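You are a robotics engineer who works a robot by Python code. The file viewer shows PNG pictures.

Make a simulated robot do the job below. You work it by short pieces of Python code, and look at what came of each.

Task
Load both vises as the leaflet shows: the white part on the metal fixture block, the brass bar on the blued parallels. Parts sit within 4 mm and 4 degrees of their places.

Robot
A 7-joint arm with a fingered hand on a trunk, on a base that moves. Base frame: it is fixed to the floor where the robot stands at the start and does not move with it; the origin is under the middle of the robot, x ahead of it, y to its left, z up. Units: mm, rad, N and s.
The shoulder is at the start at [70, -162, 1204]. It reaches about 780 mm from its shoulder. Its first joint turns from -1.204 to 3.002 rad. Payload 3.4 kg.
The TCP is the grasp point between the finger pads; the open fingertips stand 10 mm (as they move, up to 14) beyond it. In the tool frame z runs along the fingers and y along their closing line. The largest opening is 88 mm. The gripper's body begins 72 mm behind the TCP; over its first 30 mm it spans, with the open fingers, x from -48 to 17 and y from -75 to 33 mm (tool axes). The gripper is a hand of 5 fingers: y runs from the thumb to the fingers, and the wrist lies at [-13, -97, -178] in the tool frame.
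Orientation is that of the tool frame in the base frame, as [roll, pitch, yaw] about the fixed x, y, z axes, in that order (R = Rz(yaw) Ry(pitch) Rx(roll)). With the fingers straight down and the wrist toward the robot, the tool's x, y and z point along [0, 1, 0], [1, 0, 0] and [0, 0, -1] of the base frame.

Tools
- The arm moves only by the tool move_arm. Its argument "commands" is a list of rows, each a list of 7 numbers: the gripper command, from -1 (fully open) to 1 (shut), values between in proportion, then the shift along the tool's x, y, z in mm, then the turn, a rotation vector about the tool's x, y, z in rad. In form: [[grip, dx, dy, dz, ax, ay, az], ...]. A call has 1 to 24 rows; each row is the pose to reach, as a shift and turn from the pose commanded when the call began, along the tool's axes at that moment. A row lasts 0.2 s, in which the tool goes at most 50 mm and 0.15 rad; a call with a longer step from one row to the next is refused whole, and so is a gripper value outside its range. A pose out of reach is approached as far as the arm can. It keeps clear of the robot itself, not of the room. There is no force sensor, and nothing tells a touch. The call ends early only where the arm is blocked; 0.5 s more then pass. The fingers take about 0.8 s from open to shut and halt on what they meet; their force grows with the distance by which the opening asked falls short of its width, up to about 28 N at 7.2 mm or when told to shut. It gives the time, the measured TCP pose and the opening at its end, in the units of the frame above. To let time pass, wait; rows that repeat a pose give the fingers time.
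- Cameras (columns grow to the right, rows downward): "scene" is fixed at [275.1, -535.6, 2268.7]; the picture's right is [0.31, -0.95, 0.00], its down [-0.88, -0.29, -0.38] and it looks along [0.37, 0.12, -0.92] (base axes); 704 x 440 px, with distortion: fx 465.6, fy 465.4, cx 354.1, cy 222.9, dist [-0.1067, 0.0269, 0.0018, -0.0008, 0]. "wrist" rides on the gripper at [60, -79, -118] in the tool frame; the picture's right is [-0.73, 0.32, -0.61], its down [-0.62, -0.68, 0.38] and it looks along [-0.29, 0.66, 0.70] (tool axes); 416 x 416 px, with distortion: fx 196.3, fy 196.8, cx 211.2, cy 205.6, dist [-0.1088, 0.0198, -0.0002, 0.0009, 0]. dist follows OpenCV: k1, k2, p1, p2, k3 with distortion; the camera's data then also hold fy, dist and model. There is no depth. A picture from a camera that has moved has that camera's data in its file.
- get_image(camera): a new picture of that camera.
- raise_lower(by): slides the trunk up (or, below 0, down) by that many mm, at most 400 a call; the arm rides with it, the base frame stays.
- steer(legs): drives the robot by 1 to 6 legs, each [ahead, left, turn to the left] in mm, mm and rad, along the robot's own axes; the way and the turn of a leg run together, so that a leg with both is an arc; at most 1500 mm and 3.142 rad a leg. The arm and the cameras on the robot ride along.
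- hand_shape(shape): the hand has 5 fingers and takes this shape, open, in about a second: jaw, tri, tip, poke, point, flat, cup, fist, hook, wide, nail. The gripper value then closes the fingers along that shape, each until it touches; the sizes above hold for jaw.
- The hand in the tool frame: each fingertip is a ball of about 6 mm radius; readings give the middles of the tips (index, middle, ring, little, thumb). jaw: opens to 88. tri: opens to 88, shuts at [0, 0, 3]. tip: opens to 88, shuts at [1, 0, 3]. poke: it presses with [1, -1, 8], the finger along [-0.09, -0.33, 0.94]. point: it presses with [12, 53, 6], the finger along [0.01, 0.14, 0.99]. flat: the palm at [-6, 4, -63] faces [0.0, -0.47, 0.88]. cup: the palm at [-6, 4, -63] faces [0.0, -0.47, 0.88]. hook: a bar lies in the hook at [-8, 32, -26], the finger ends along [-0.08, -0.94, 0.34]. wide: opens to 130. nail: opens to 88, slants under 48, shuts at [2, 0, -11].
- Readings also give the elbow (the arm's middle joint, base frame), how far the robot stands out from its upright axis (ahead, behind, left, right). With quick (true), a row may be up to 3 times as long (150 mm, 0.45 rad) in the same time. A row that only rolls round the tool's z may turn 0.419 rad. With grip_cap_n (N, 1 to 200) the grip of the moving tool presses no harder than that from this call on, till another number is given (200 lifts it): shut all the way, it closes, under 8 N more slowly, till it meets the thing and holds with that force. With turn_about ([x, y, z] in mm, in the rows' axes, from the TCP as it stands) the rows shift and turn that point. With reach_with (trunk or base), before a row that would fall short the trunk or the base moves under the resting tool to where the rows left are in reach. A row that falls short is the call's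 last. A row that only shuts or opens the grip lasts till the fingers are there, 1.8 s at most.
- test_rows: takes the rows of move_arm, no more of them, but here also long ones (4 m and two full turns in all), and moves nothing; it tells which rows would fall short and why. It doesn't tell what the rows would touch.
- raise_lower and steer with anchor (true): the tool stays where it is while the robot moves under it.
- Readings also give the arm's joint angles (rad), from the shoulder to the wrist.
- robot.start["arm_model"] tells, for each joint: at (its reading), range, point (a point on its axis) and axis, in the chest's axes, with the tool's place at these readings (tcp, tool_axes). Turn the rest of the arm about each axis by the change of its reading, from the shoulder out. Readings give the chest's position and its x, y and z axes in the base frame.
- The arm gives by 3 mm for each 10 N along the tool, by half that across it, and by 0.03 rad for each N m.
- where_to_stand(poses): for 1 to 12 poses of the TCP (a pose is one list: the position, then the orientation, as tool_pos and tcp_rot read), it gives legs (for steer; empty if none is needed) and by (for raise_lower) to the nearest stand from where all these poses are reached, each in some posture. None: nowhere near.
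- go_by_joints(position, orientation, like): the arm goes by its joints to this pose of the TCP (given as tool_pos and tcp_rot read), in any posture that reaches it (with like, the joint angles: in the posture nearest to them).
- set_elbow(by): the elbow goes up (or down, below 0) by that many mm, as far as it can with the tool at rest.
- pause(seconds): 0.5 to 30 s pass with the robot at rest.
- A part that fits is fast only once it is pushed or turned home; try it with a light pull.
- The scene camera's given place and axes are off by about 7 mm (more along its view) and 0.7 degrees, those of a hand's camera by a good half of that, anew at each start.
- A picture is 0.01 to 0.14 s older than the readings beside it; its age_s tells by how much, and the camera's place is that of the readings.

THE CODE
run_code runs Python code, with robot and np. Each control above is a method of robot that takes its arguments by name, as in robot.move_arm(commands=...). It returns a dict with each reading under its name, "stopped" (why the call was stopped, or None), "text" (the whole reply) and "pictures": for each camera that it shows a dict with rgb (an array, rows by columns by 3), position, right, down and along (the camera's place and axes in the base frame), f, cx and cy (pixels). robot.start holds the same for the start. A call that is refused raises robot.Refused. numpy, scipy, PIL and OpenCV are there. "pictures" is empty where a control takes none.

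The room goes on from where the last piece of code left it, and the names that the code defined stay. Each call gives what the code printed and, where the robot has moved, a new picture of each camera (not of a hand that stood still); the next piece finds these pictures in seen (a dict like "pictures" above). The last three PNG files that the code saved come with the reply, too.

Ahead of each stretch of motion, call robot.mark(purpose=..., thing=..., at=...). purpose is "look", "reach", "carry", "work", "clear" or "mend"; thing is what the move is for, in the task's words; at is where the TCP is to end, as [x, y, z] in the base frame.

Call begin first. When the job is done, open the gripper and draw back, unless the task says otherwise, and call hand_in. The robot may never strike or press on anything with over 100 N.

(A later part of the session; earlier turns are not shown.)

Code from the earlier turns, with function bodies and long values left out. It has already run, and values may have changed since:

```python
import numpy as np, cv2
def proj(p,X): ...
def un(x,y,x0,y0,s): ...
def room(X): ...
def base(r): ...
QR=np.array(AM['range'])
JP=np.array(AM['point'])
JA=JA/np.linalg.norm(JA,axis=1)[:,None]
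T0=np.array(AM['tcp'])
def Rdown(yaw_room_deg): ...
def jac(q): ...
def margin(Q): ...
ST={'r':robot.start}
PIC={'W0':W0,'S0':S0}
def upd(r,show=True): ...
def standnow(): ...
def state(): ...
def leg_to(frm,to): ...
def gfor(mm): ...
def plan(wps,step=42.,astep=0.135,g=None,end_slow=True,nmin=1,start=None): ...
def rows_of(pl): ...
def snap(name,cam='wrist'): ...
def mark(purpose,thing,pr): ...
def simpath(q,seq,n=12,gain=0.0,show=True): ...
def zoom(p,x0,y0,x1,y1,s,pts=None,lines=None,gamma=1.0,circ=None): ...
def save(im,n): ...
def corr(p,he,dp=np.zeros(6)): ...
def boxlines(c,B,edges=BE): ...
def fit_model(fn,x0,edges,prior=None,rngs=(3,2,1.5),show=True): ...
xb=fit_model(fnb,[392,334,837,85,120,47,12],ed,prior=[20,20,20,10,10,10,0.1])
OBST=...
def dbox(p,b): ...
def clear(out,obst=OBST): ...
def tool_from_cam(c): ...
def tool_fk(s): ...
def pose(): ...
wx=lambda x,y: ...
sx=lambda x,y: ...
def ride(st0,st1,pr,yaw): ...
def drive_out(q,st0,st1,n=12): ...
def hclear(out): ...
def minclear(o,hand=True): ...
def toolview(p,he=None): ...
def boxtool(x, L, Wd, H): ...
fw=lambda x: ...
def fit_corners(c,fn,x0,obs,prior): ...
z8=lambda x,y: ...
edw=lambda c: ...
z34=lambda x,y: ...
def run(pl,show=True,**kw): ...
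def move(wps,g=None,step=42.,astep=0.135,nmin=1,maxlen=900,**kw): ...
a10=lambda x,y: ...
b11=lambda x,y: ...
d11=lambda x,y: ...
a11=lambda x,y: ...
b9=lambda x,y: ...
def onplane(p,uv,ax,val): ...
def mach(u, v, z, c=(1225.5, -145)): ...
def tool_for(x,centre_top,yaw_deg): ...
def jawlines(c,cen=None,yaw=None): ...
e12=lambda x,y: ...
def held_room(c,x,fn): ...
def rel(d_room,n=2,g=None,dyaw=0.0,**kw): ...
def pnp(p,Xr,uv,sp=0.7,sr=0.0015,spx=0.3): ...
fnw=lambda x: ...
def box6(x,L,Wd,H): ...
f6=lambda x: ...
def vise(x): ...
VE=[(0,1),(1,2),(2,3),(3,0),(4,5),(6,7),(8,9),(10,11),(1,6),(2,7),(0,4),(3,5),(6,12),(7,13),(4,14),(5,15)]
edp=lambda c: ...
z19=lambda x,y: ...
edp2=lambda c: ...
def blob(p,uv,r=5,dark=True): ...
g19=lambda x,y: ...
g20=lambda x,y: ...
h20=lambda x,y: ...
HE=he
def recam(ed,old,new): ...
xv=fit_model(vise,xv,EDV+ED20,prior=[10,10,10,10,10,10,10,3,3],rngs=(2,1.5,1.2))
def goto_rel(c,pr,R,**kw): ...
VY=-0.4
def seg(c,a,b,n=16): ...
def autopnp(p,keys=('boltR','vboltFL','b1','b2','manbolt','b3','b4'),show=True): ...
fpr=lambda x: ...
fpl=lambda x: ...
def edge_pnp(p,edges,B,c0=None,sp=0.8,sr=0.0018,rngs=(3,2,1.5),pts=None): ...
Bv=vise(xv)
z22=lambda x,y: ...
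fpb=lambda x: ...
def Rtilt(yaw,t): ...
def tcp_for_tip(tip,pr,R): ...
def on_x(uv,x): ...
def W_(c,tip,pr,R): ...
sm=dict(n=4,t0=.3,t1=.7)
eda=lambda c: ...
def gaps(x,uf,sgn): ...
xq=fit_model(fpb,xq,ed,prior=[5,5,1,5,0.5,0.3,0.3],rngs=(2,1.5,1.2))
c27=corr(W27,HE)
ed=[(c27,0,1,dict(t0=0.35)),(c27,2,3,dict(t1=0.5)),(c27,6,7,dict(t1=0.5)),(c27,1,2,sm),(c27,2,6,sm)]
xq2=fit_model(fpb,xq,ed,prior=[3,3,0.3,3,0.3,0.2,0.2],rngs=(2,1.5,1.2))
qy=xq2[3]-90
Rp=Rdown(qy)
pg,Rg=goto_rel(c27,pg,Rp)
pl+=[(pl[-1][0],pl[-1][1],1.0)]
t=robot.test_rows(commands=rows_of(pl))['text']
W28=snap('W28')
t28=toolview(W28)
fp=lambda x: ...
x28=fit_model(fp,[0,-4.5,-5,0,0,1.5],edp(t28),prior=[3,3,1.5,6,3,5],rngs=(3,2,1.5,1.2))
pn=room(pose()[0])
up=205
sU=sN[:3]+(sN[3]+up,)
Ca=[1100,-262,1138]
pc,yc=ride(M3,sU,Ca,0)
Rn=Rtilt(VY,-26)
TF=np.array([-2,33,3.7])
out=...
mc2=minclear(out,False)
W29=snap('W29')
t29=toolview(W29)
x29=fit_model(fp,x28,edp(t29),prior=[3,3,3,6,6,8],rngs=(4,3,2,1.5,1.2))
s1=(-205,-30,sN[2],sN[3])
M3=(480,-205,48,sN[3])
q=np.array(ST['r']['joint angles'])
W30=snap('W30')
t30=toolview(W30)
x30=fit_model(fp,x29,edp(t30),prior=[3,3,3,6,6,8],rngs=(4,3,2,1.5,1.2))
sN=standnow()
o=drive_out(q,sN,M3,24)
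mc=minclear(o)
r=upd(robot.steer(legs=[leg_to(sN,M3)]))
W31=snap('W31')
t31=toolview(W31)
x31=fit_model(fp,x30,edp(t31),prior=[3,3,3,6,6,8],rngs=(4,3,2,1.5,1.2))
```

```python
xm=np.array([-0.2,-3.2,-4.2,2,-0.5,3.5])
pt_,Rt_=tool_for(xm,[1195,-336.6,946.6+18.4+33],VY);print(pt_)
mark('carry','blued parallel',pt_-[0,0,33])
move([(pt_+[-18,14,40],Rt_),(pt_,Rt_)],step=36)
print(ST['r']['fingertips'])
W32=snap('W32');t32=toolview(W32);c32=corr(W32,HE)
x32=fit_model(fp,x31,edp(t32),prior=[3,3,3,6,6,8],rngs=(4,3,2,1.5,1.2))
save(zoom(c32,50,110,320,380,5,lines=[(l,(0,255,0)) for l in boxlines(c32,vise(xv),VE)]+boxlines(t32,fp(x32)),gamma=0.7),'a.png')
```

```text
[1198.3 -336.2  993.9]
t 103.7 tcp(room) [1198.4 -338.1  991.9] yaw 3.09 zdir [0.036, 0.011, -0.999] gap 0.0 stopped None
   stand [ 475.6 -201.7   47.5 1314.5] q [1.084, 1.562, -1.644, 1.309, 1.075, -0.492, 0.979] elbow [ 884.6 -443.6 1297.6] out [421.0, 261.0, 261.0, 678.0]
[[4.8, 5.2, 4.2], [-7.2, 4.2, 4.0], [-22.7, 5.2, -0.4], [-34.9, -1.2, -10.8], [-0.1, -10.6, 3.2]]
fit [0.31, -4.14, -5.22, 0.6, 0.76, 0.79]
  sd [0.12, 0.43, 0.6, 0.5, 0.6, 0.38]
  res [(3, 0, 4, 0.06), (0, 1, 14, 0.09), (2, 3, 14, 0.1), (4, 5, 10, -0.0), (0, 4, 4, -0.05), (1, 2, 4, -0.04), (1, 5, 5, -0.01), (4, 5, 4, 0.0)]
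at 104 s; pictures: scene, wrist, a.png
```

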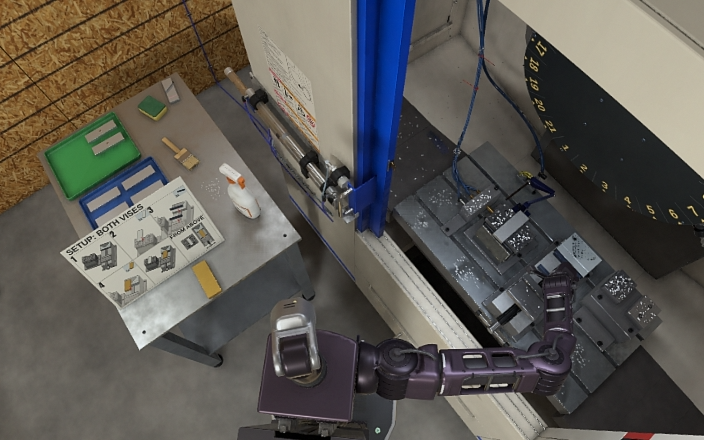

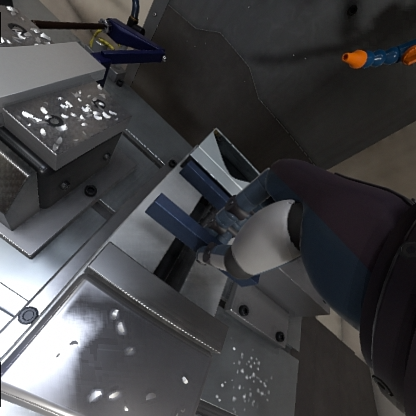

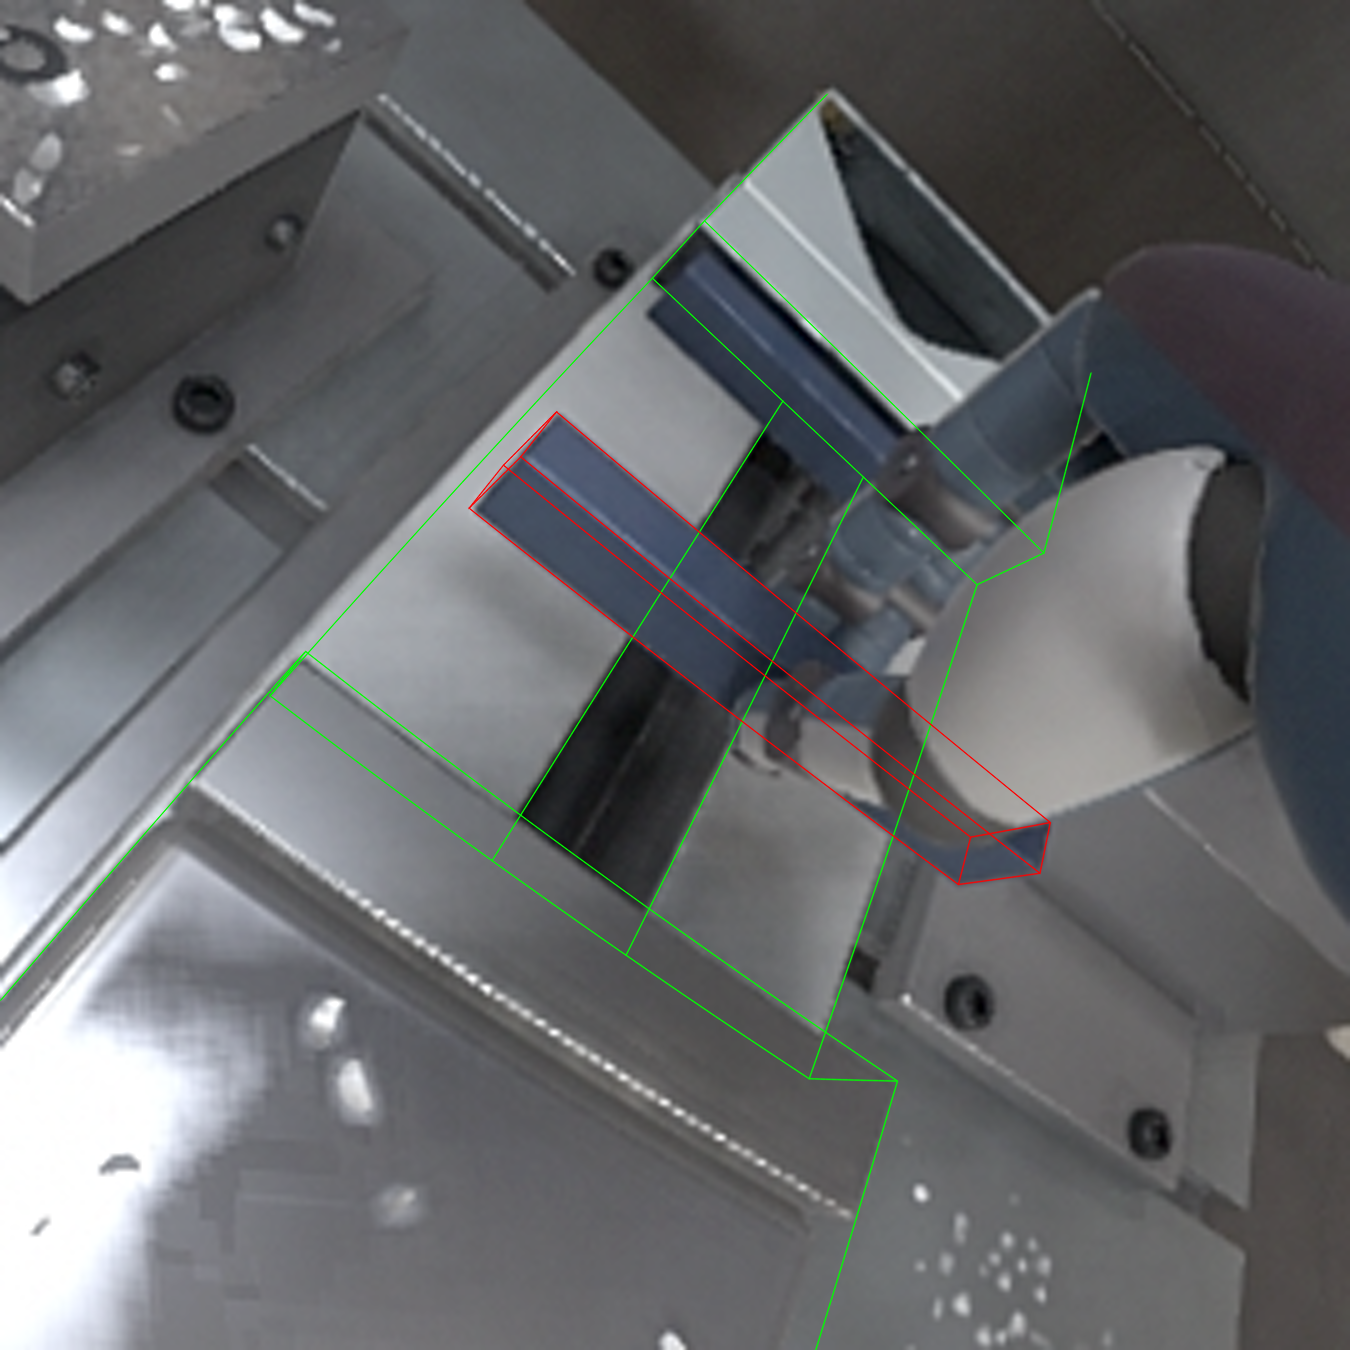

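```python
EN=[(3,2,dict(t0=0.12,t1=0.4,n=10)),(8,9,dict(t0=0.12,t1=0.35,n=8)),(8,9,dict(t0=0.62,t1=0.85,n=8)),(6,12,{}),(4,5,dict(t0=.1,t1=.85)),(6,7,dict(t0=.05,t1=.55,n=10)),(1,6,dict(n=4,t0=.3,t1=.7))]
c32=edge_pnp(W32,EN,Bv)
Bw=held_room(c32,x32,fp)
pt_,Rt_=tool_for(x32,[1194.5,-337.5,946.2+18.4],VY)
pt_,Rt_=goto_rel(c32,pt_,Rt_);print(pt_)
mark('carry','blued parallel',pt_)
move([(pt_+[0,0,16],Rt_),(pt_,Rt_)],step=12)
W33=snap('W33');t33=toolview(W33);c33=corr(W33,HE)
x33=fit_model(fp,x32,edp(t33),prior=[3,3,3,6,6,8],rngs=(3,2,1.5,1.2))
Bw=held_room(c33,x33,fp)
if Bw[4:,2].mean()<949 and abs(Bw[:4,1].mean()+337)<2.5:
    p0,Ra=pose();d=lambda *a:p0+base(a)
    mark('work','blued parallel',[1150,-336,970])
    run([(d(0,0,-1.0),Ra,1.0),(d(0,0,-1.0),Ra,gfor(18)),(d(-1.5,0,6),Ra,gfor(18)),(d(-2,0,18),Ra,gfor(18)),(d(0,0,27),Ra,gfor(18))])
    W34=snap('W34');c34=corr(W34,HE)
    save(np.hstack([zoom(c34,90,180,260,330,4.6,gamma=0.55),zoom(c34,90,180,260,330,4.6,lines=[(l,(0,255,0)) for l in boxlines(c34,vise(xv),VE)]+boxlines(c34,fpb([1194.5,-337.5,965,89.6,104.5,9.3,18.4])),gamma=0.55)]),'a.png')
```

```text
cam [0.29, -0.34, 0.89] [0.0007, 0.0007, 0.0001] [(3, 2, 10, 0.1), (8, 9, 8, -0.1), (8, 9, 8, -0.16), (6, 12, 14, -0.06), (4, 5, 14, -0.0), (6, 7, 10, 0.1), (1, 6, 4, 0.09)]
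held top centre [1194.  -337.3  998. ] axis heading -87.72 bottom z [980.6 978.4 978.6 980.9] tool [1198.3 -337.4  993. ]
[1198.8 -338.5  958.4]
t 105.2 tcp(room) [1199.5 -337.9  961.1] yaw 0.28 zdir [0.011, -0.015, -1.0] gap 0.0 stopped None
   stand [ 475.6 -201.7   47.5 1314.5] q [1.031, 1.484, -1.667, 1.229, 1.03, -0.485, 1.079] elbow [ 894.5 -431.3 1284.6] out [424.0, 261.0, 261.0, 678.0]
fit [0.28, -3.76, -4.92, 0.85, 1.32, 2.53]
  sd [0.13, 0.45, 0.61, 0.52, 0.6, 0.39]
  res [(3, 0, 4, 0.22), (0, 1, 14, 0.1), (2, 3, 14, 0.11), (4, 5, 10, 0.01), (0, 4, 4, -0.33), (1, 2, 4, 0.06), (1, 5, 5, -0.0), (4, 5, 4, 0.15)]
held top centre [1195.6 -337.   966.2] axis heading -92.13 bottom z [948.2 947.4 947.4 948.2] tool [1199.5 -337.3  961.3]
t 107.2 tcp(room) [1199.9 -337.3  988.2] yaw 0.26 zdir [0.012, -0.014, -1.0] gap 17.0 stopped None
   stand [ 475.4 -201.5   47.5 1314.5] q [1.073, 1.532, -1.621, 1.285, 1.063, -0.56, 1.011] elbow [ 887.6 -439.5 1294.4] out [425.0, 261.0, 261.0, 685.0]
at 107 s; pictures: scene, wrist, a.png
```

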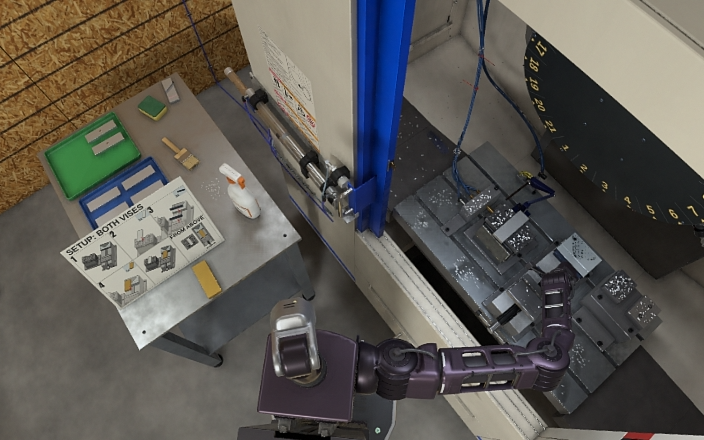

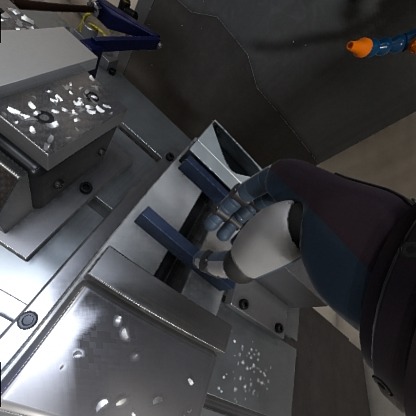

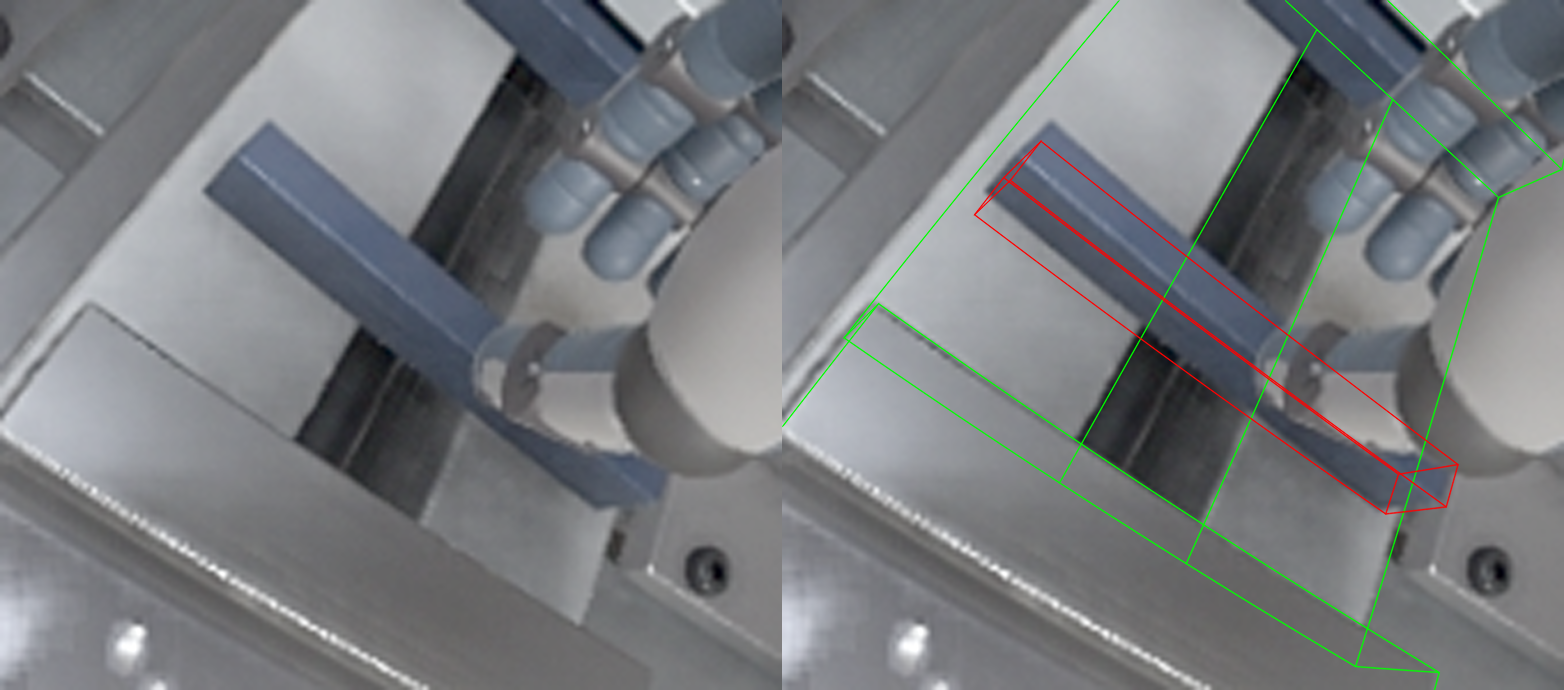

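```python
c34=edge_pnp(W34,EN,Bv)
z34b=lambda x,y:un(x,y,90,180,4.6)
xb2=fit_corners(c34,fpb,np.array([1196.5,-337,965.6,87,104.5,9.3,18.4]),[(1,z34b(269,119)),(2,z34b(237,152)),(6,z34b(202,190)),(7,z34b(600,509)),(3,z34b(659,501))],np.array([5,5,.5,8,1,.3,.3]))
edb=lambda c:[(c,0,1,dict(t0=0.5)),(c,1,2,sm),(c,2,6,sm),(c,6,7,dict(t1=0.4)),(c,6,7,dict(t0=0.72,n=6)),(c,3,7,sm)]
xb2=fit_model(fpb,xb2,edb(c34),prior=[5,5,0.5,8,1,0.3,0.3],rngs=(1.5,1.2))
gaps(xb2,xv[0],-1)
assert abs(xb2[1]+337.4)<2.2
Rn=Rtilt(VY,-25);TF=np.array([-1.7,35,3.7]);vb_=xb2[1]
wA=W_(c34,TF,[1219,vb_,977],Rn);wB=W_(c34,TF,[1216,vb_,953],Rn);wC=W_(c34,TF,[1174.3,vb_+0.2,952.8],Rn)
g_=gfor(56);pl=plan([wA,wB],step=16,astep=0.12,g=g_)
pl+=[(base(wB[0]+(wC[0]-wB[0])*f),wC[1],g_) for f in (0.14,0.32,0.5,0.68,0.84,0.95,1.0)]
ftp=np.array([[5,35,3.8],[-8.5,35,3.6],[0,-35,1.8]])
for p_,R_,g in pl[:9]:
    k=(6.5+44*(1-g)/2)/35;T_=room(p_+(ftp*[1,k,1])@R_.T);print(np.round(T_[0],0),np.round(T_[2],0))
t=robot.test_rows(commands=rows_of(pl))['text'];assert 'every row is in reach' in t,t
mark('work','blued parallel',wC[0])
run(pl)
W35=snap('W35');c35=corr(W35,HE)
p0,Ra=pose();print('tips',room(p0+np.array(ST['r']['fingertips'])@Ra.T))
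B_=fpb([1165.5,-337.2,965.6,89.6,104.5,9.3,18.4])
save(np.hstack([zoom(c35,110,100,310,300,4,gamma=0.55),zoom(c35,110,100,310,300,4,lines=[(l,(0,255,0)) for l in boxlines(c35,vise(xv),VE)]+boxlines(c35,B_),gamma=0.55)]),'a.png')
```

```text
cam [-0.06, -1.0, 0.33] [-0.0004, 0.0012, 0.0] [(3, 2, 7, 0.16), (8, 9, 7, -0.0), (8, 9, 8, -0.1), (6, 12, 14, 0.11), (4, 5, 14, -0.06), (6, 7, 10, 0.03), (1, 6, 4, -0.13)]
fit [1196.54, -336.86, 965.53, 86.86, 103.9, 9.35, 18.46]
  sd [0.28, 0.31, 0.48, 0.16, 0.58, 0.19, 0.29]
  res [(0, 1, 14, -0.0), (1, 2, 4, -0.01), (2, 6, 4, -0.01), (6, 7, 14, -0.01), (6, 7, 6, -0.01), (3, 7, 4, 0.15)]
corner u from jaw [38.9 43.9 34.6 29.5] v [-51.5  52.3  52.7 -51.1] centre v 0.6 angle -2.8
[1218. -332.  985.] [1178. -337.  989.]
[1219. -331.  985.] [1170. -336.  995.]
[1220. -330.  983.] [1163. -335. 1000.]
[1221. -330.  978.] [1157. -335. 1006.]
[1217. -330.  970.] [1155. -335. 1001.]
[1216. -330.  958.] [1154. -335.  989.]
[1215. -330.  952.] [1154. -335.  983.]
[1210. -330.  952.] [1148. -335.  983.]
[1202. -330.  952.] [1140. -335.  983.]
t 110.7 tcp(room) [1144.7 -334.4  970.5] yaw -0.04 zdir [-0.424, 0.004, -0.906] gap 58.6 stopped None
   stand [ 476.  -201.5   47.5 1314.5] q [1.056, 1.445, -1.536, 1.086, 1.641, -0.932, 0.485] elbow [ 900.9 -417.4 1281.2] out [408.0, 261.0, 261.0, 658.0]
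tips [[1174.7 -329.   951.5]
 [1175.8 -343.7  953.8]
 [1175.8 -358.1  955.3]
 [1180.1 -369.6  964.9]
 [1111.4 -335.1  982.3]]
at 111 s; pictures: scene, wrist, a.png
```

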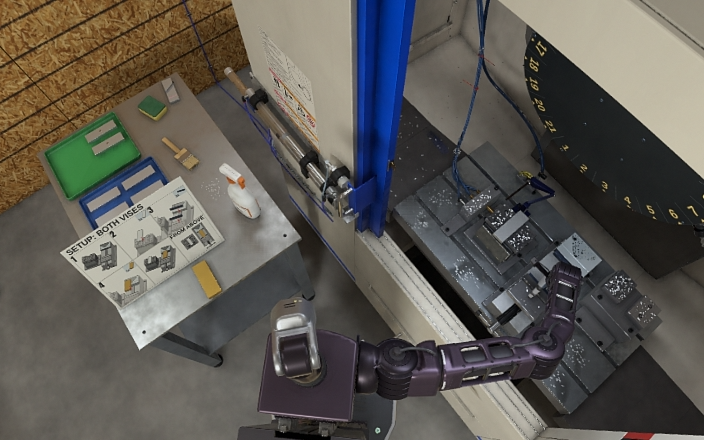

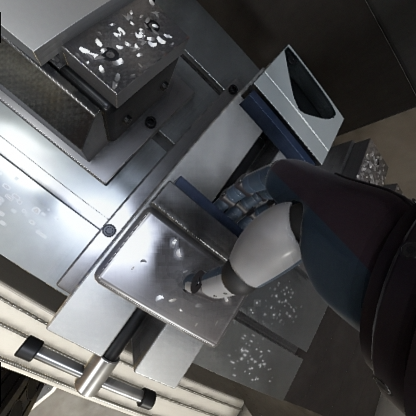

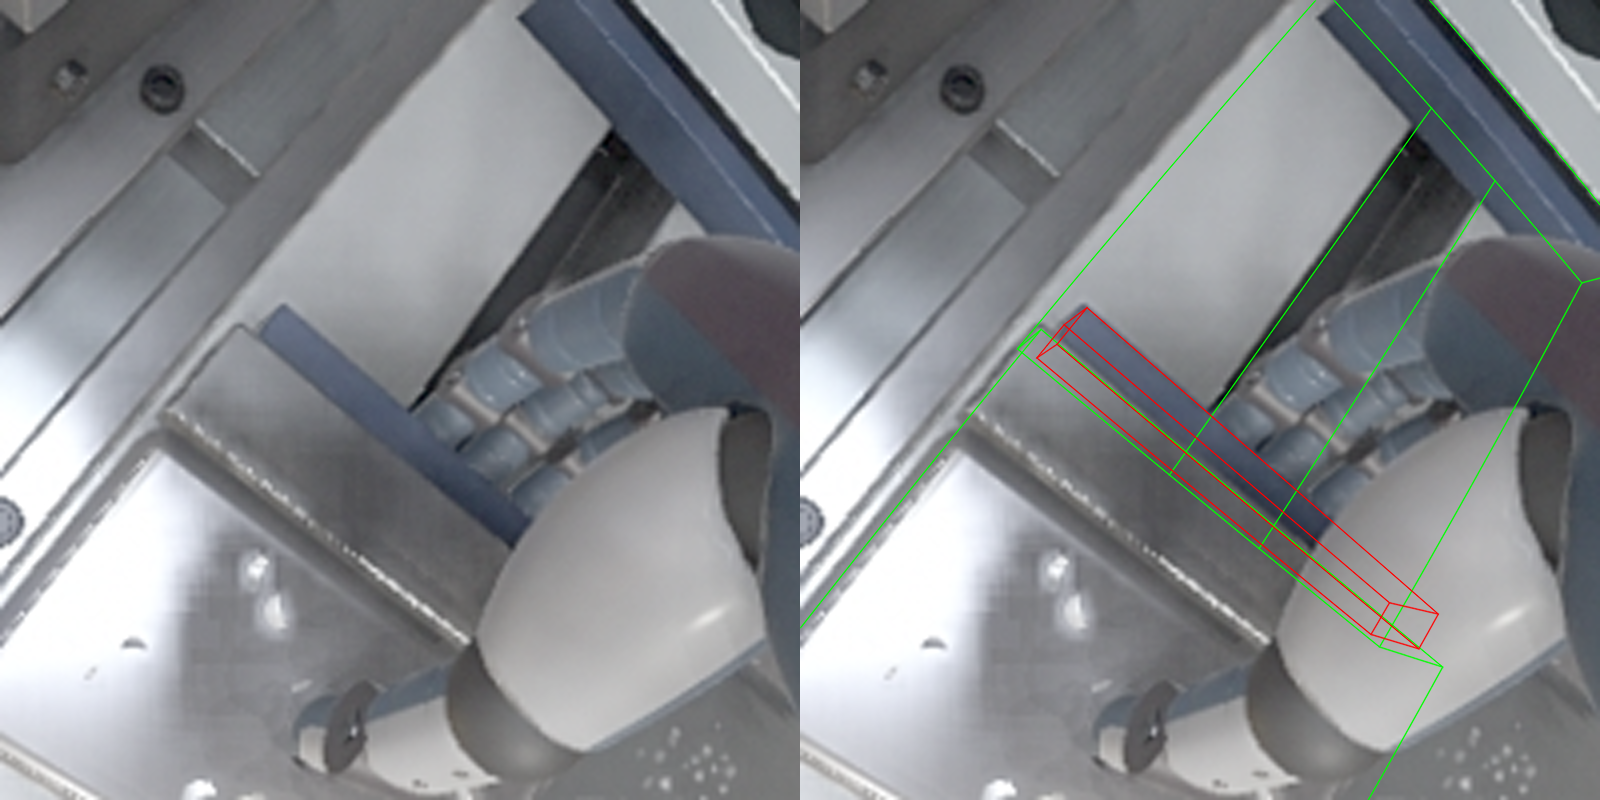

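```python
import inspect
print(state())
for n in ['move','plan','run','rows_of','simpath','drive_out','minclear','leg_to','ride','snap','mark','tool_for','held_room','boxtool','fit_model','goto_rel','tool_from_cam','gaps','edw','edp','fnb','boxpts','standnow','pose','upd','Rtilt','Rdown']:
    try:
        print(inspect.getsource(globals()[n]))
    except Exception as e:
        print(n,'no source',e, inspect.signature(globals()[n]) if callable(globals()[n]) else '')
```

```text
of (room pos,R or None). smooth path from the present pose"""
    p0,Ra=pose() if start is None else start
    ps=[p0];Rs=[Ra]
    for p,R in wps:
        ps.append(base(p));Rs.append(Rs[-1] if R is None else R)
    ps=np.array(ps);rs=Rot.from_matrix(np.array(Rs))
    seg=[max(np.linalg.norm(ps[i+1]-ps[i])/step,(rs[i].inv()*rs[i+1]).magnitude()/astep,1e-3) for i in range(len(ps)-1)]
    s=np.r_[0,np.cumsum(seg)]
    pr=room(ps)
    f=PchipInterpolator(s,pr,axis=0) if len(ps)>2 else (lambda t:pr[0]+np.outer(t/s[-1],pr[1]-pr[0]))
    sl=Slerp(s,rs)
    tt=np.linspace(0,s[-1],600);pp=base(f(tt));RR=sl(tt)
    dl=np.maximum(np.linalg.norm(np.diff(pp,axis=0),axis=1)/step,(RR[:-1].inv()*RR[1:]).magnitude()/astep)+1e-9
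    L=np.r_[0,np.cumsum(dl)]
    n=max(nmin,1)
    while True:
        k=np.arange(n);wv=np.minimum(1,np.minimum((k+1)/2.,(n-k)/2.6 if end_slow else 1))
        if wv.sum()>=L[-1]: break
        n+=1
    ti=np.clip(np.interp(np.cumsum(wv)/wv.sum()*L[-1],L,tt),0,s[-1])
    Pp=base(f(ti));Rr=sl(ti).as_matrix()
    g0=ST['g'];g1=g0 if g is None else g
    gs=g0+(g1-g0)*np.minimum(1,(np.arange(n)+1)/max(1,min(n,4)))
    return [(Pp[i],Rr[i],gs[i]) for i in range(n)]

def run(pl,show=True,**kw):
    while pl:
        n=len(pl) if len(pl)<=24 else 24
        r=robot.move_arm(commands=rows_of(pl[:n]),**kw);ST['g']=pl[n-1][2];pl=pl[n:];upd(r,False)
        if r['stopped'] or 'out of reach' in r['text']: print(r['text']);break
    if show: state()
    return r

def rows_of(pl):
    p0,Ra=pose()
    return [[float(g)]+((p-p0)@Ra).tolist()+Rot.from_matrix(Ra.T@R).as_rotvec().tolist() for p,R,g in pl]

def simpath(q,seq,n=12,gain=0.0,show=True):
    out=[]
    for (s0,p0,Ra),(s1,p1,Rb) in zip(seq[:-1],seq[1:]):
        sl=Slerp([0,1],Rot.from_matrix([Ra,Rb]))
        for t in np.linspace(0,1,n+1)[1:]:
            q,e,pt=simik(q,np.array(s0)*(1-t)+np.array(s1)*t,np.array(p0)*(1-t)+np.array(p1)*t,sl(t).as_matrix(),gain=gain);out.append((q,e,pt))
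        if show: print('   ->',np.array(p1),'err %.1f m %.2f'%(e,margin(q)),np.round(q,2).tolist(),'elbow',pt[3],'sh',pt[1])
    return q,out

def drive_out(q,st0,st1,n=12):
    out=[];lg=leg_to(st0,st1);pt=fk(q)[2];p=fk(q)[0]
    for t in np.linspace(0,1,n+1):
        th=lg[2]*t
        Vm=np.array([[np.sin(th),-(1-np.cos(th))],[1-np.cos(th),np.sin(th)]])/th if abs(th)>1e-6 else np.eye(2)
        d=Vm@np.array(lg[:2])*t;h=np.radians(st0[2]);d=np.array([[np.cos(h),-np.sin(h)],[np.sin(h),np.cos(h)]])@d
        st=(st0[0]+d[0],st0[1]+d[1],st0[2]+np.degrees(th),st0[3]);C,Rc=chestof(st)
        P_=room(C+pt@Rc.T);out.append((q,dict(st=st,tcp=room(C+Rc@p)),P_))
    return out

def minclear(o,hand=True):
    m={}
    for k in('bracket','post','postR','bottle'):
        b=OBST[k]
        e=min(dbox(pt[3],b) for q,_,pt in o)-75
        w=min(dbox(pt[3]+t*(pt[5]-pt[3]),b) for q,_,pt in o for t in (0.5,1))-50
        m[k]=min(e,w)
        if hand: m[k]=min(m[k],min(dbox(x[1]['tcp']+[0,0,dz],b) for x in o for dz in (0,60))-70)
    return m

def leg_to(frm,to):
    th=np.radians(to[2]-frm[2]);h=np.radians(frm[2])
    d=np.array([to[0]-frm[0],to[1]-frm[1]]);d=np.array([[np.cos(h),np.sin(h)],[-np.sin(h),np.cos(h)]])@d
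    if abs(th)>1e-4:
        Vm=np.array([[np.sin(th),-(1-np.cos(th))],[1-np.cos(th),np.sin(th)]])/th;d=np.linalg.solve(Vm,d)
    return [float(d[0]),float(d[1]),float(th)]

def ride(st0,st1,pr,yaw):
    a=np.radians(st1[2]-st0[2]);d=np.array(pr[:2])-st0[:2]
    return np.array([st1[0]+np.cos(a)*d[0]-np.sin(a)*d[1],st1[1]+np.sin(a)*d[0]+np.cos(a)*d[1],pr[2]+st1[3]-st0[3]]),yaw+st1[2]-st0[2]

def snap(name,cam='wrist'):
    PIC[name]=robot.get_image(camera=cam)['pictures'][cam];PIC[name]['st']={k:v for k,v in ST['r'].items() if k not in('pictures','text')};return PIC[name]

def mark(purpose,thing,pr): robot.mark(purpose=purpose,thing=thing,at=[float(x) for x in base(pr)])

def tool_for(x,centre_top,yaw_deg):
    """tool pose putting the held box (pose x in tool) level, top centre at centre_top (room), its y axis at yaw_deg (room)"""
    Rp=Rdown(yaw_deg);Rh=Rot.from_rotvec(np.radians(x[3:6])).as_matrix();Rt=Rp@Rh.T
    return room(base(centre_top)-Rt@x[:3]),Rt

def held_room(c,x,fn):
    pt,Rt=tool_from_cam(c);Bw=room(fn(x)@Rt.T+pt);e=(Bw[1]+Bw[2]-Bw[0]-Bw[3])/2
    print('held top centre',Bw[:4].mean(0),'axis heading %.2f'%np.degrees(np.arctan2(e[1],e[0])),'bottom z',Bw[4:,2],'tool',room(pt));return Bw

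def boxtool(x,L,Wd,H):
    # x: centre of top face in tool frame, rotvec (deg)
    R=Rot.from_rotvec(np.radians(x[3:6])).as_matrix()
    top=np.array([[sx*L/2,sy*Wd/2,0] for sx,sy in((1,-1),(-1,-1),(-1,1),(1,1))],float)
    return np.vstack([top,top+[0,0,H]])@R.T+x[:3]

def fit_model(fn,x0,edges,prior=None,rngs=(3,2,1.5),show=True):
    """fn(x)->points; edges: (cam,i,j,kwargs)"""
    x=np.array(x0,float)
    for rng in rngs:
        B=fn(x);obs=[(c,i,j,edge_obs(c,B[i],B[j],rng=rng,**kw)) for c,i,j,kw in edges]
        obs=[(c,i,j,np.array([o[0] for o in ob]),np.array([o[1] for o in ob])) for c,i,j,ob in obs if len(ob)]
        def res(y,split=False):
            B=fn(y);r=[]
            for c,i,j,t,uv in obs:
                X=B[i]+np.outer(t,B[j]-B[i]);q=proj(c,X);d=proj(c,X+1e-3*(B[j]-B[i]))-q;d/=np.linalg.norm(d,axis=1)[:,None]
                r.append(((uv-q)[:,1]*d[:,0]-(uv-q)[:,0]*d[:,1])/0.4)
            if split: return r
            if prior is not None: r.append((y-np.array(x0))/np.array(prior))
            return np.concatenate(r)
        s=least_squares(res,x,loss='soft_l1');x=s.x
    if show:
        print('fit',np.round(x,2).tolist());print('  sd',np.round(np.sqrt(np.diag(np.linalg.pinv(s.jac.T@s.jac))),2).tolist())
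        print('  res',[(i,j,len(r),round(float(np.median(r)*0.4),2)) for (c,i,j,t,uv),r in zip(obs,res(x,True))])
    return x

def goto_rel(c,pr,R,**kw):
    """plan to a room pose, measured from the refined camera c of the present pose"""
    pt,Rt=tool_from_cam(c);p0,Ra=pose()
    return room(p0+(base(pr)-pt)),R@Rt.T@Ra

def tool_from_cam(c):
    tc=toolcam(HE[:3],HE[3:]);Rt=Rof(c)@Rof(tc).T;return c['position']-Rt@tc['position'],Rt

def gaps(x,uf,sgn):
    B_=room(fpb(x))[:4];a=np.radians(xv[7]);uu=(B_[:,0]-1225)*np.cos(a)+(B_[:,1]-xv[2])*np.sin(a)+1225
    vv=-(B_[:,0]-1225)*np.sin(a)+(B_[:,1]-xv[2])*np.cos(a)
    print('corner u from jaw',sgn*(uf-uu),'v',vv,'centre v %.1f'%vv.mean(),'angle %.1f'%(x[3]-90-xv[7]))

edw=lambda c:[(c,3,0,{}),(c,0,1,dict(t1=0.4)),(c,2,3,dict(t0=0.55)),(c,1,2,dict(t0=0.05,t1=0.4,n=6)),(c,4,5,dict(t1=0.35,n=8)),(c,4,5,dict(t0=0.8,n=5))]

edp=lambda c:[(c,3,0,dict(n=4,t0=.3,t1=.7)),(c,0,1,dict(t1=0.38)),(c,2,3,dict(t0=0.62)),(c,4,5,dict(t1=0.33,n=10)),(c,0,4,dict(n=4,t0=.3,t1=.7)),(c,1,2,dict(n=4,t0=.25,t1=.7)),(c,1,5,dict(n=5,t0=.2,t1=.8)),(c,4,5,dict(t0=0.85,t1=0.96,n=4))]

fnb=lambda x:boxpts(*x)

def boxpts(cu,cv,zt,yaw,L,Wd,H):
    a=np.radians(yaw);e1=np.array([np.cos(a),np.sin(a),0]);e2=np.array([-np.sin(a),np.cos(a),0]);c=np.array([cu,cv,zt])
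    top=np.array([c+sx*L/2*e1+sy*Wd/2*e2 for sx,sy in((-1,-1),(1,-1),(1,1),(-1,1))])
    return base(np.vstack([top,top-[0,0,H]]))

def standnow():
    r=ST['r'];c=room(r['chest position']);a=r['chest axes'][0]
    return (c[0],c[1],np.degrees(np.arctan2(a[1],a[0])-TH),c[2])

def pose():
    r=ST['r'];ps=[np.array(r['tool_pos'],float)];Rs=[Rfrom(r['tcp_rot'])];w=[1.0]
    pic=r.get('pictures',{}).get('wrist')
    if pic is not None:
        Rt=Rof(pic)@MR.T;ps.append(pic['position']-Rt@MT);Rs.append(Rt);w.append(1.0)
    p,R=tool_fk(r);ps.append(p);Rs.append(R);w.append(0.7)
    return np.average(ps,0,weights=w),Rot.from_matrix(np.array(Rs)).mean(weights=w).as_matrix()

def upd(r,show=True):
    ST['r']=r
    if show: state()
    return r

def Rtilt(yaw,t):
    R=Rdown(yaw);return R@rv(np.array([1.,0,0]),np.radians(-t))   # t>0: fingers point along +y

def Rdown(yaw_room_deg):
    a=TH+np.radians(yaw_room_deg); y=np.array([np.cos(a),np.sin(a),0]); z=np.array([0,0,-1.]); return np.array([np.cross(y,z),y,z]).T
at 111 s; pictures: none, as the robot has not moved
```

```python
state()
print(xb, xv)
print(list(PIC.keys()))
```

```text
t 110.7 tcp(room) [1144.7 -334.4  970.5] yaw -0.04 zdir [-0.424, 0.004, -0.906] gap 58.6 stopped None
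   stand [ 476.  -201.5   47.5 1314.5] q [1.056, 1.445, -1.536, 1.086, 1.641, -0.932, 0.485] elbow [ 900.9 -417.4 1281.2] out [408.0, 261.0, 261.0, 658.0]
[392.6 332.5 837.9  85.9 120.6  47.7  12. ] [1159.8 1285.8 -337.6  113.1  946.8  970.3  969.6   -0.4   14. ]
['W0', 'S0', 'W1', 'S1', 'W2', 'W3', 'S3', 'W4', 'S4', 'W5', 'W6', 'W7', 'W8', 'S8', 'W9', 'W10', 'W11', 'W12', 'W13', 'W14', 'W15', 'W16', 'W17', 'W18', 'W19', 'W20', 'W21', 'W22', 'W23', 'W24', 'W25', 'S25', 'W26', 'W27', 'W28', 'W29', 'W30', 'W31', 'W32', 'W33', 'W34', 'W35']
at 111 s; pictures: none, as the robot has not moved
```

```python
p=snap('W36')
c=edge_pnp(p,EN,Bv)
print(EN)
x0=np.array([1165.5,-337.2,965.6,89.6,104.5,9.3,18.4])
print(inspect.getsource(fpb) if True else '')
B=fpb(x0)
save('a.png',zoom(c,0,0,416,416,3,lines=boxlines(c,B))) if True else None
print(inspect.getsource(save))
```

```text
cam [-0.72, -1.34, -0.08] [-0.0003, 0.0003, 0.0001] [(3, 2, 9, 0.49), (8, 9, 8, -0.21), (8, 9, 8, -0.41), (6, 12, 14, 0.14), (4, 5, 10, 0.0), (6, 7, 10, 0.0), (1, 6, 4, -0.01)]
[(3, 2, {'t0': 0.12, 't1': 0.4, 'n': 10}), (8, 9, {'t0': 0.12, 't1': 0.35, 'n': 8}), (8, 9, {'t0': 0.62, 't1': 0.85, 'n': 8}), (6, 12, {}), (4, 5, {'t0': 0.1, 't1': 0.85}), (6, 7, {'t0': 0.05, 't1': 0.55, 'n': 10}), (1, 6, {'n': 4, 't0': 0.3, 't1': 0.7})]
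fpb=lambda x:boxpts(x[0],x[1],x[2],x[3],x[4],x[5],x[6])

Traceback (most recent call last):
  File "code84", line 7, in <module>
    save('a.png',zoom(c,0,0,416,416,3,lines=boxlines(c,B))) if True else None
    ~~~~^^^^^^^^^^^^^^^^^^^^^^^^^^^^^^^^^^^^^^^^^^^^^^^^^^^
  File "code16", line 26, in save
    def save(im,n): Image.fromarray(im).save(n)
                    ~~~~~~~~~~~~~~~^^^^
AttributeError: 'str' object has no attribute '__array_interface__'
at 111 s; pictures: none, as the robot has not moved
```

```python
save(zoom(c,60,60,360,360,3,lines=boxlines(c,B)),'a.png');save(zoom(c,60,60,360,360,3),'b.png')
print(room(B)); print(proj(c,B))
```

```text
[[1169.8 -389.5  965.6]
 [1170.5 -285.   965.6]
 [1161.2 -284.9  965.6]
 [1160.5 -389.4  965.6]
 [1169.8 -389.5  947.2]
 [1170.5 -285.   947.2]
 [1161.2 -284.9  947.2]
 [1160.5 -389.4  947.2]]
[[268.5 251.5]
 [180.4 174.5]
 [172.9 183.6]
 [263.7 260.2]
 [256.3 248.8]
 [174.8 178.9]
 [167.9 187.2]
 [251.7 256.7]]
at 111 s; pictures: a.png, b.png
```

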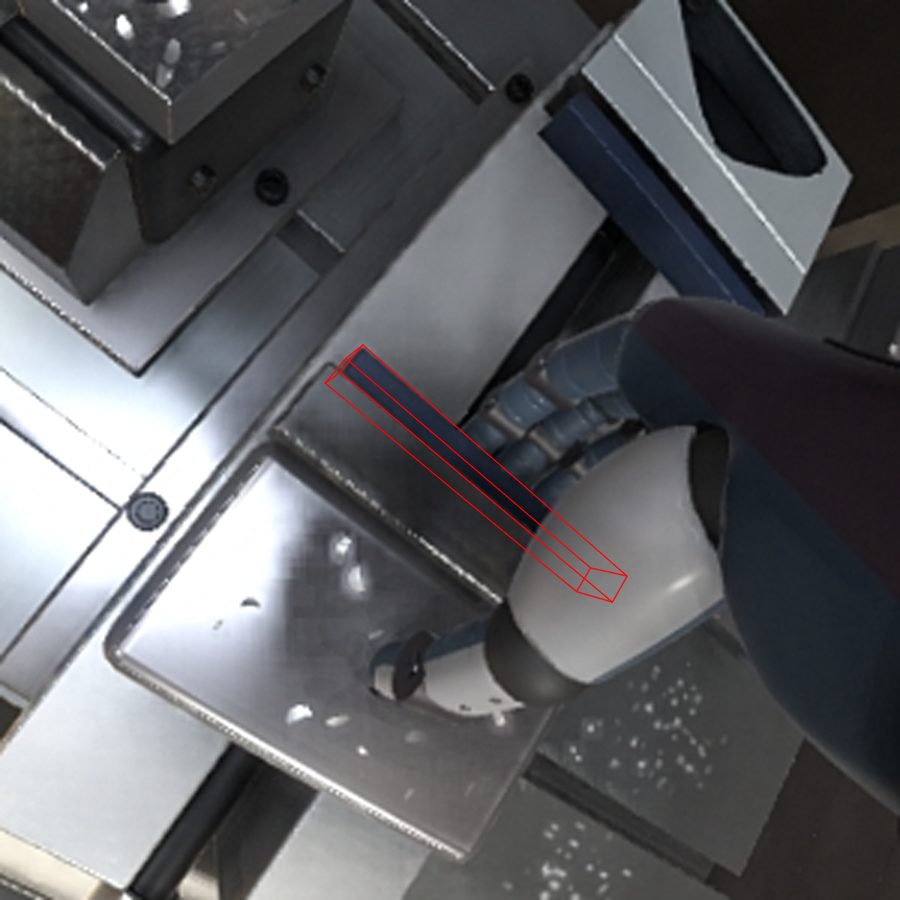

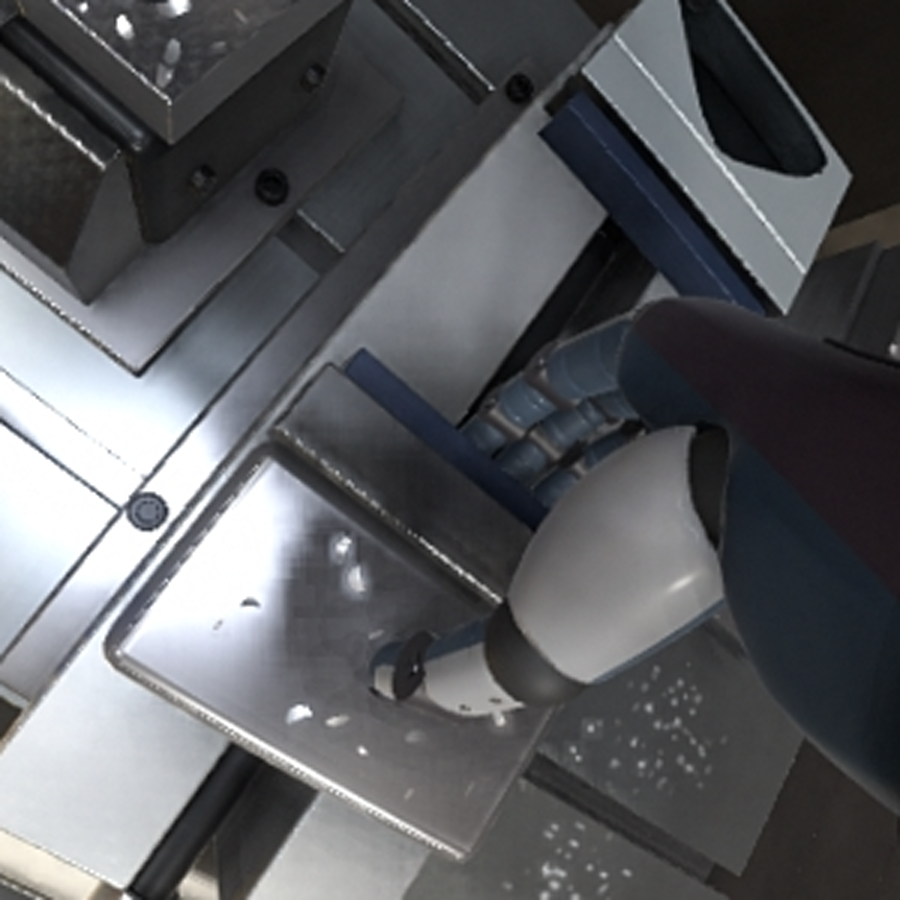

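```python
x=fit_model(fpb,x0,[(c,0,1,dict(t0=0.62,t1=0.97,n=12)),(c,0,1,dict(t0=0.3,t1=0.6,n=8)),(c,1,2,dict(t0=0.15,t1=0.5,n=4))],prior=[3,3,.05,3,.01,.01,.01],rngs=(2,1.5,1.2))
gaps(x,xv[0],-1)
xp2=x
save(zoom(c,160,160,260,260,9,lines=boxlines(c,fpb(x),[(0,1),(1,2),(2,3),(3,0)])),'a.png')
print(OBST)
```

```text
fit [1165.24, -337.03, 965.6, 89.59, 104.5, 9.3, 18.4]
  sd [0.16, 0.2, 0.05, 0.28, 0.01, 0.01, 0.01]
  res [(0, 1, 12, 0.0), (0, 1, 7, 0.19), (1, 2, 4, -0.03)]
corner u from jaw [10.  10.1  0.8  0.7] v [-52.   52.5  52.5 -52. ] centre v 0.2 angle -0.0
{'bracket': ([812, 135, 1010], [900, 900, 1200]), 'post': ([877, 105, 0], [1000, 2000, 2200]), 'front': ([877, -2000, 0], [1000, 2000, 810]), 'postR': ([875, -2000, 0], [1000, -645, 2200]), 'bottle': ([595, 405, 820], [675, 515, 1090]), 'bench': ([105, 265, 0], [722, 1160, 822]), 'leaf': ([110, 480, 820], [515, 570, 1078]), 'leaf2': ([110, 410, 820], [515, 500, 950])}
at 111 s; pictures: a.png
```

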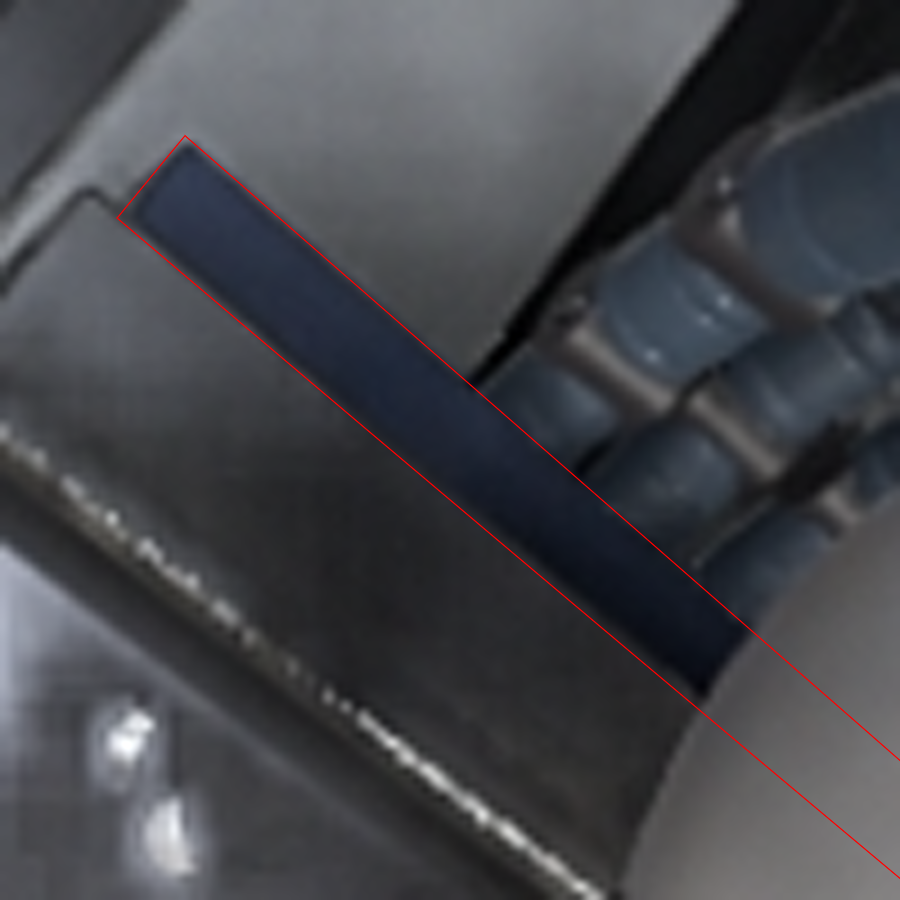

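```python
print(QR)
q0=np.array(ST['r']['joint angles'] if 'joint angles' in ST['r'] else [1.056,1.445,-1.536,1.086,1.641,-0.932,0.485])
print([k for k in ST['r']])
st=standnow();pr=room(pose()[0]);R0=pose()[1]
for yaw_c in (0,45,90,-45,-90):
    print('yaw',yaw_c)
    q,o=simpath(q0,[(st,pr,R0),(st,pr+[14,0,45],Rtilt(VY,-15)),(st,[1050,-280,1060],Rdown(yaw_c))],gain=0.03)
    print(minclear(o))
```

```text
[[-1.2  3. ]
 [-0.4  2.6]
 [-2.6  2.6]
 [ 0.   2.5]
 [-2.9  2.9]
 [-1.4  1.4]
 [-3.   3. ]]
['stopped', 'text', 'clock', 'tool_pos', 'tcp_rot', 'finger_gap', 'shape', 'fingertips', 'joint angles', 'elbow', "joints allow a turn about the tool's z of", 'trunk travel left (down, up)', 'robot x, y, heading', 'stands out', 'chest position', 'chest axes', 'pictures']
yaw 0
   -> [ 897.2 -168.3 1150.8] err 167.4 m 0.00 [2.97, -0.4, -2.0, 1.92, -1.59, -0.54, -3.0] elbow [ 551.2   37.4 1299.2] sh [ 642.2 -258.8 1314.5]
   -> [1050 -280 1060] err 326.5 m 0.00 [2.97, 2.57, 1.33, 1.86, 2.86, 1.41, 2.74] elbow [ 734.6 -554.3 1334.8] sh [ 642.2 -258.8 1314.5]
Traceback (most recent call last):
  File "code87", line 8, in <module>
    print(minclear(o))
          ~~~~~~~~^^^
  File "code32", line 9, in minclear
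    if hand: m[k]=min(m[k],min(dbox(x[1]['tcp']+[0,0,dz],b) for x in o for dz in (0,60))-70)
                           ~~~^^^^^^^^^^^^^^^^^^^^^^^^^^^^^^^^^^^^^^^^^^^^^^^^^^^^^^^^^^
  File "code32", line 9, in <genexpr>
    if hand: m[k]=min(m[k],min(dbox(x[1]['tcp']+[0,0,dz],b) for x in o for dz in (0,60))-70)
                                    ~~~~^^^^^^^
IndexError: invalid index to scalar variable.
at 111 s; pictures: none, as the robot has not moved
```

```python
import types
used=set()
def names(co):
    s=set(co.co_names)
    for k in co.co_consts:
        if isinstance(k,types.CodeType): s|=names(k)
    return s
for k,f in list(globals().items()):
    if isinstance(f,types.FunctionType) and f.__globals__ is globals():
        used|={m for m in names(f.__code__) if m in globals() and not callable(globals()[m]) and not isinstance(globals()[m],types.ModuleType)}
print(sorted(used))
```

```text
['AX0', 'DS', 'E0', 'FC', 'FP', 'HE', 'HM', 'JA', 'JP', 'LO', 'MA', 'MR', 'MT', 'OBST', 'PIC', 'QR', 'R0', 'RM', 'RZ0', 'SH', 'ST', 'T0', 'TH', 'W0', 'WT', 'WW0', 'lex', 'ley', 'p0', 'q0', 'r_', 'robot', 'sm', 'tc', 'x', 'xv']
at 111 s; pictures: none, as the robot has not moved
```

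```python
am=robot.start['arm_model'];print(am)
for k,f in list(globals().items()):
    if isinstance(f,types.FunctionType) and f.__globals__ is globals():
        u_=names(f.__code__)&{'x','p0','R0','q0','tc','sm','r_'}
        if u_: print(k,u_)
print(T0,JP,JA)
```

```text
{'at': [2.64086, -0.17087, -1.46817, 2.03156, -1.18246, 1.40988, -0.94946], 'range': [[-1.15192, 2.96706], [-0.40143, 2.56563], [-2.56563, 2.56563], [0.03491, 2.51327], [-2.86234, 2.86234], [-1.41372, 1.41372], [-3.00197, 3.00197]], 'point': [[70.0, -94.8, 0.0], [70.0, -161.3, 0.0], [113.8, -145.6, 80.2], [211.2, -80.8, 264.3], [190.8, 3.0, 245.6], [126.2, 145.4, 161.5], [159.3, 145.5, 117.6]], 'axis': [[0.0, -1.0, 0.0003], [0.8773, -0.0001, -0.48], [0.473, 0.1702, 0.8644], [-0.8643, -0.1009, 0.4928], [-0.3635, 0.8024, -0.4733], [-0.649, -0.5826, -0.4892], [0.6014, 0.0008, -0.7989]], 'slides': [False, False, False, False, False, False, False], 'tcp': [223.0, 158.2, -16.3], 'tool_axes': [[-0.001, 1.0, 0.0003], [1.0, 0.001, -0.0005], [-0.0005, 0.0003, -1.0]]}
fk {'R0', 'q0'}
jac {'q0', 'R0', 'r_'}
ik {'r_'}
trypose {'q0'}
plan {'r_'}
d {'p0'}
simik {'r_'}
BA {'r_'}
fit_model {'x'}
hclear {'r_'}
fit_corners {'r_', 'x'}
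pnp {'r_', 'x'}
edge_pnp {'r_', 'x'}
eda {'sm'}
on_x {'tc'}
edb {'sm'}
[223.  158.2 -16.3] [[  70.   -94.8    0. ]
 [  70.  -161.3    0. ]
 [ 113.8 -145.6   80.2]
 [ 211.2  -80.8  264.3]
 [ 190.8    3.   245.6]
 [ 126.2  145.4  161.5]
 [ 159.3  145.5  117.6]] [[ 0.  -1.   0. ]
 [ 0.9 -0.  -0.5]
 [ 0.5  0.2  0.9]
 [-0.9 -0.1  0.5]
 [-0.4  0.8 -0.5]
 [-0.6 -0.6 -0.5]
 [ 0.6  0.  -0.8]]
at 111 s; pictures: none, as the robot has not moved
```

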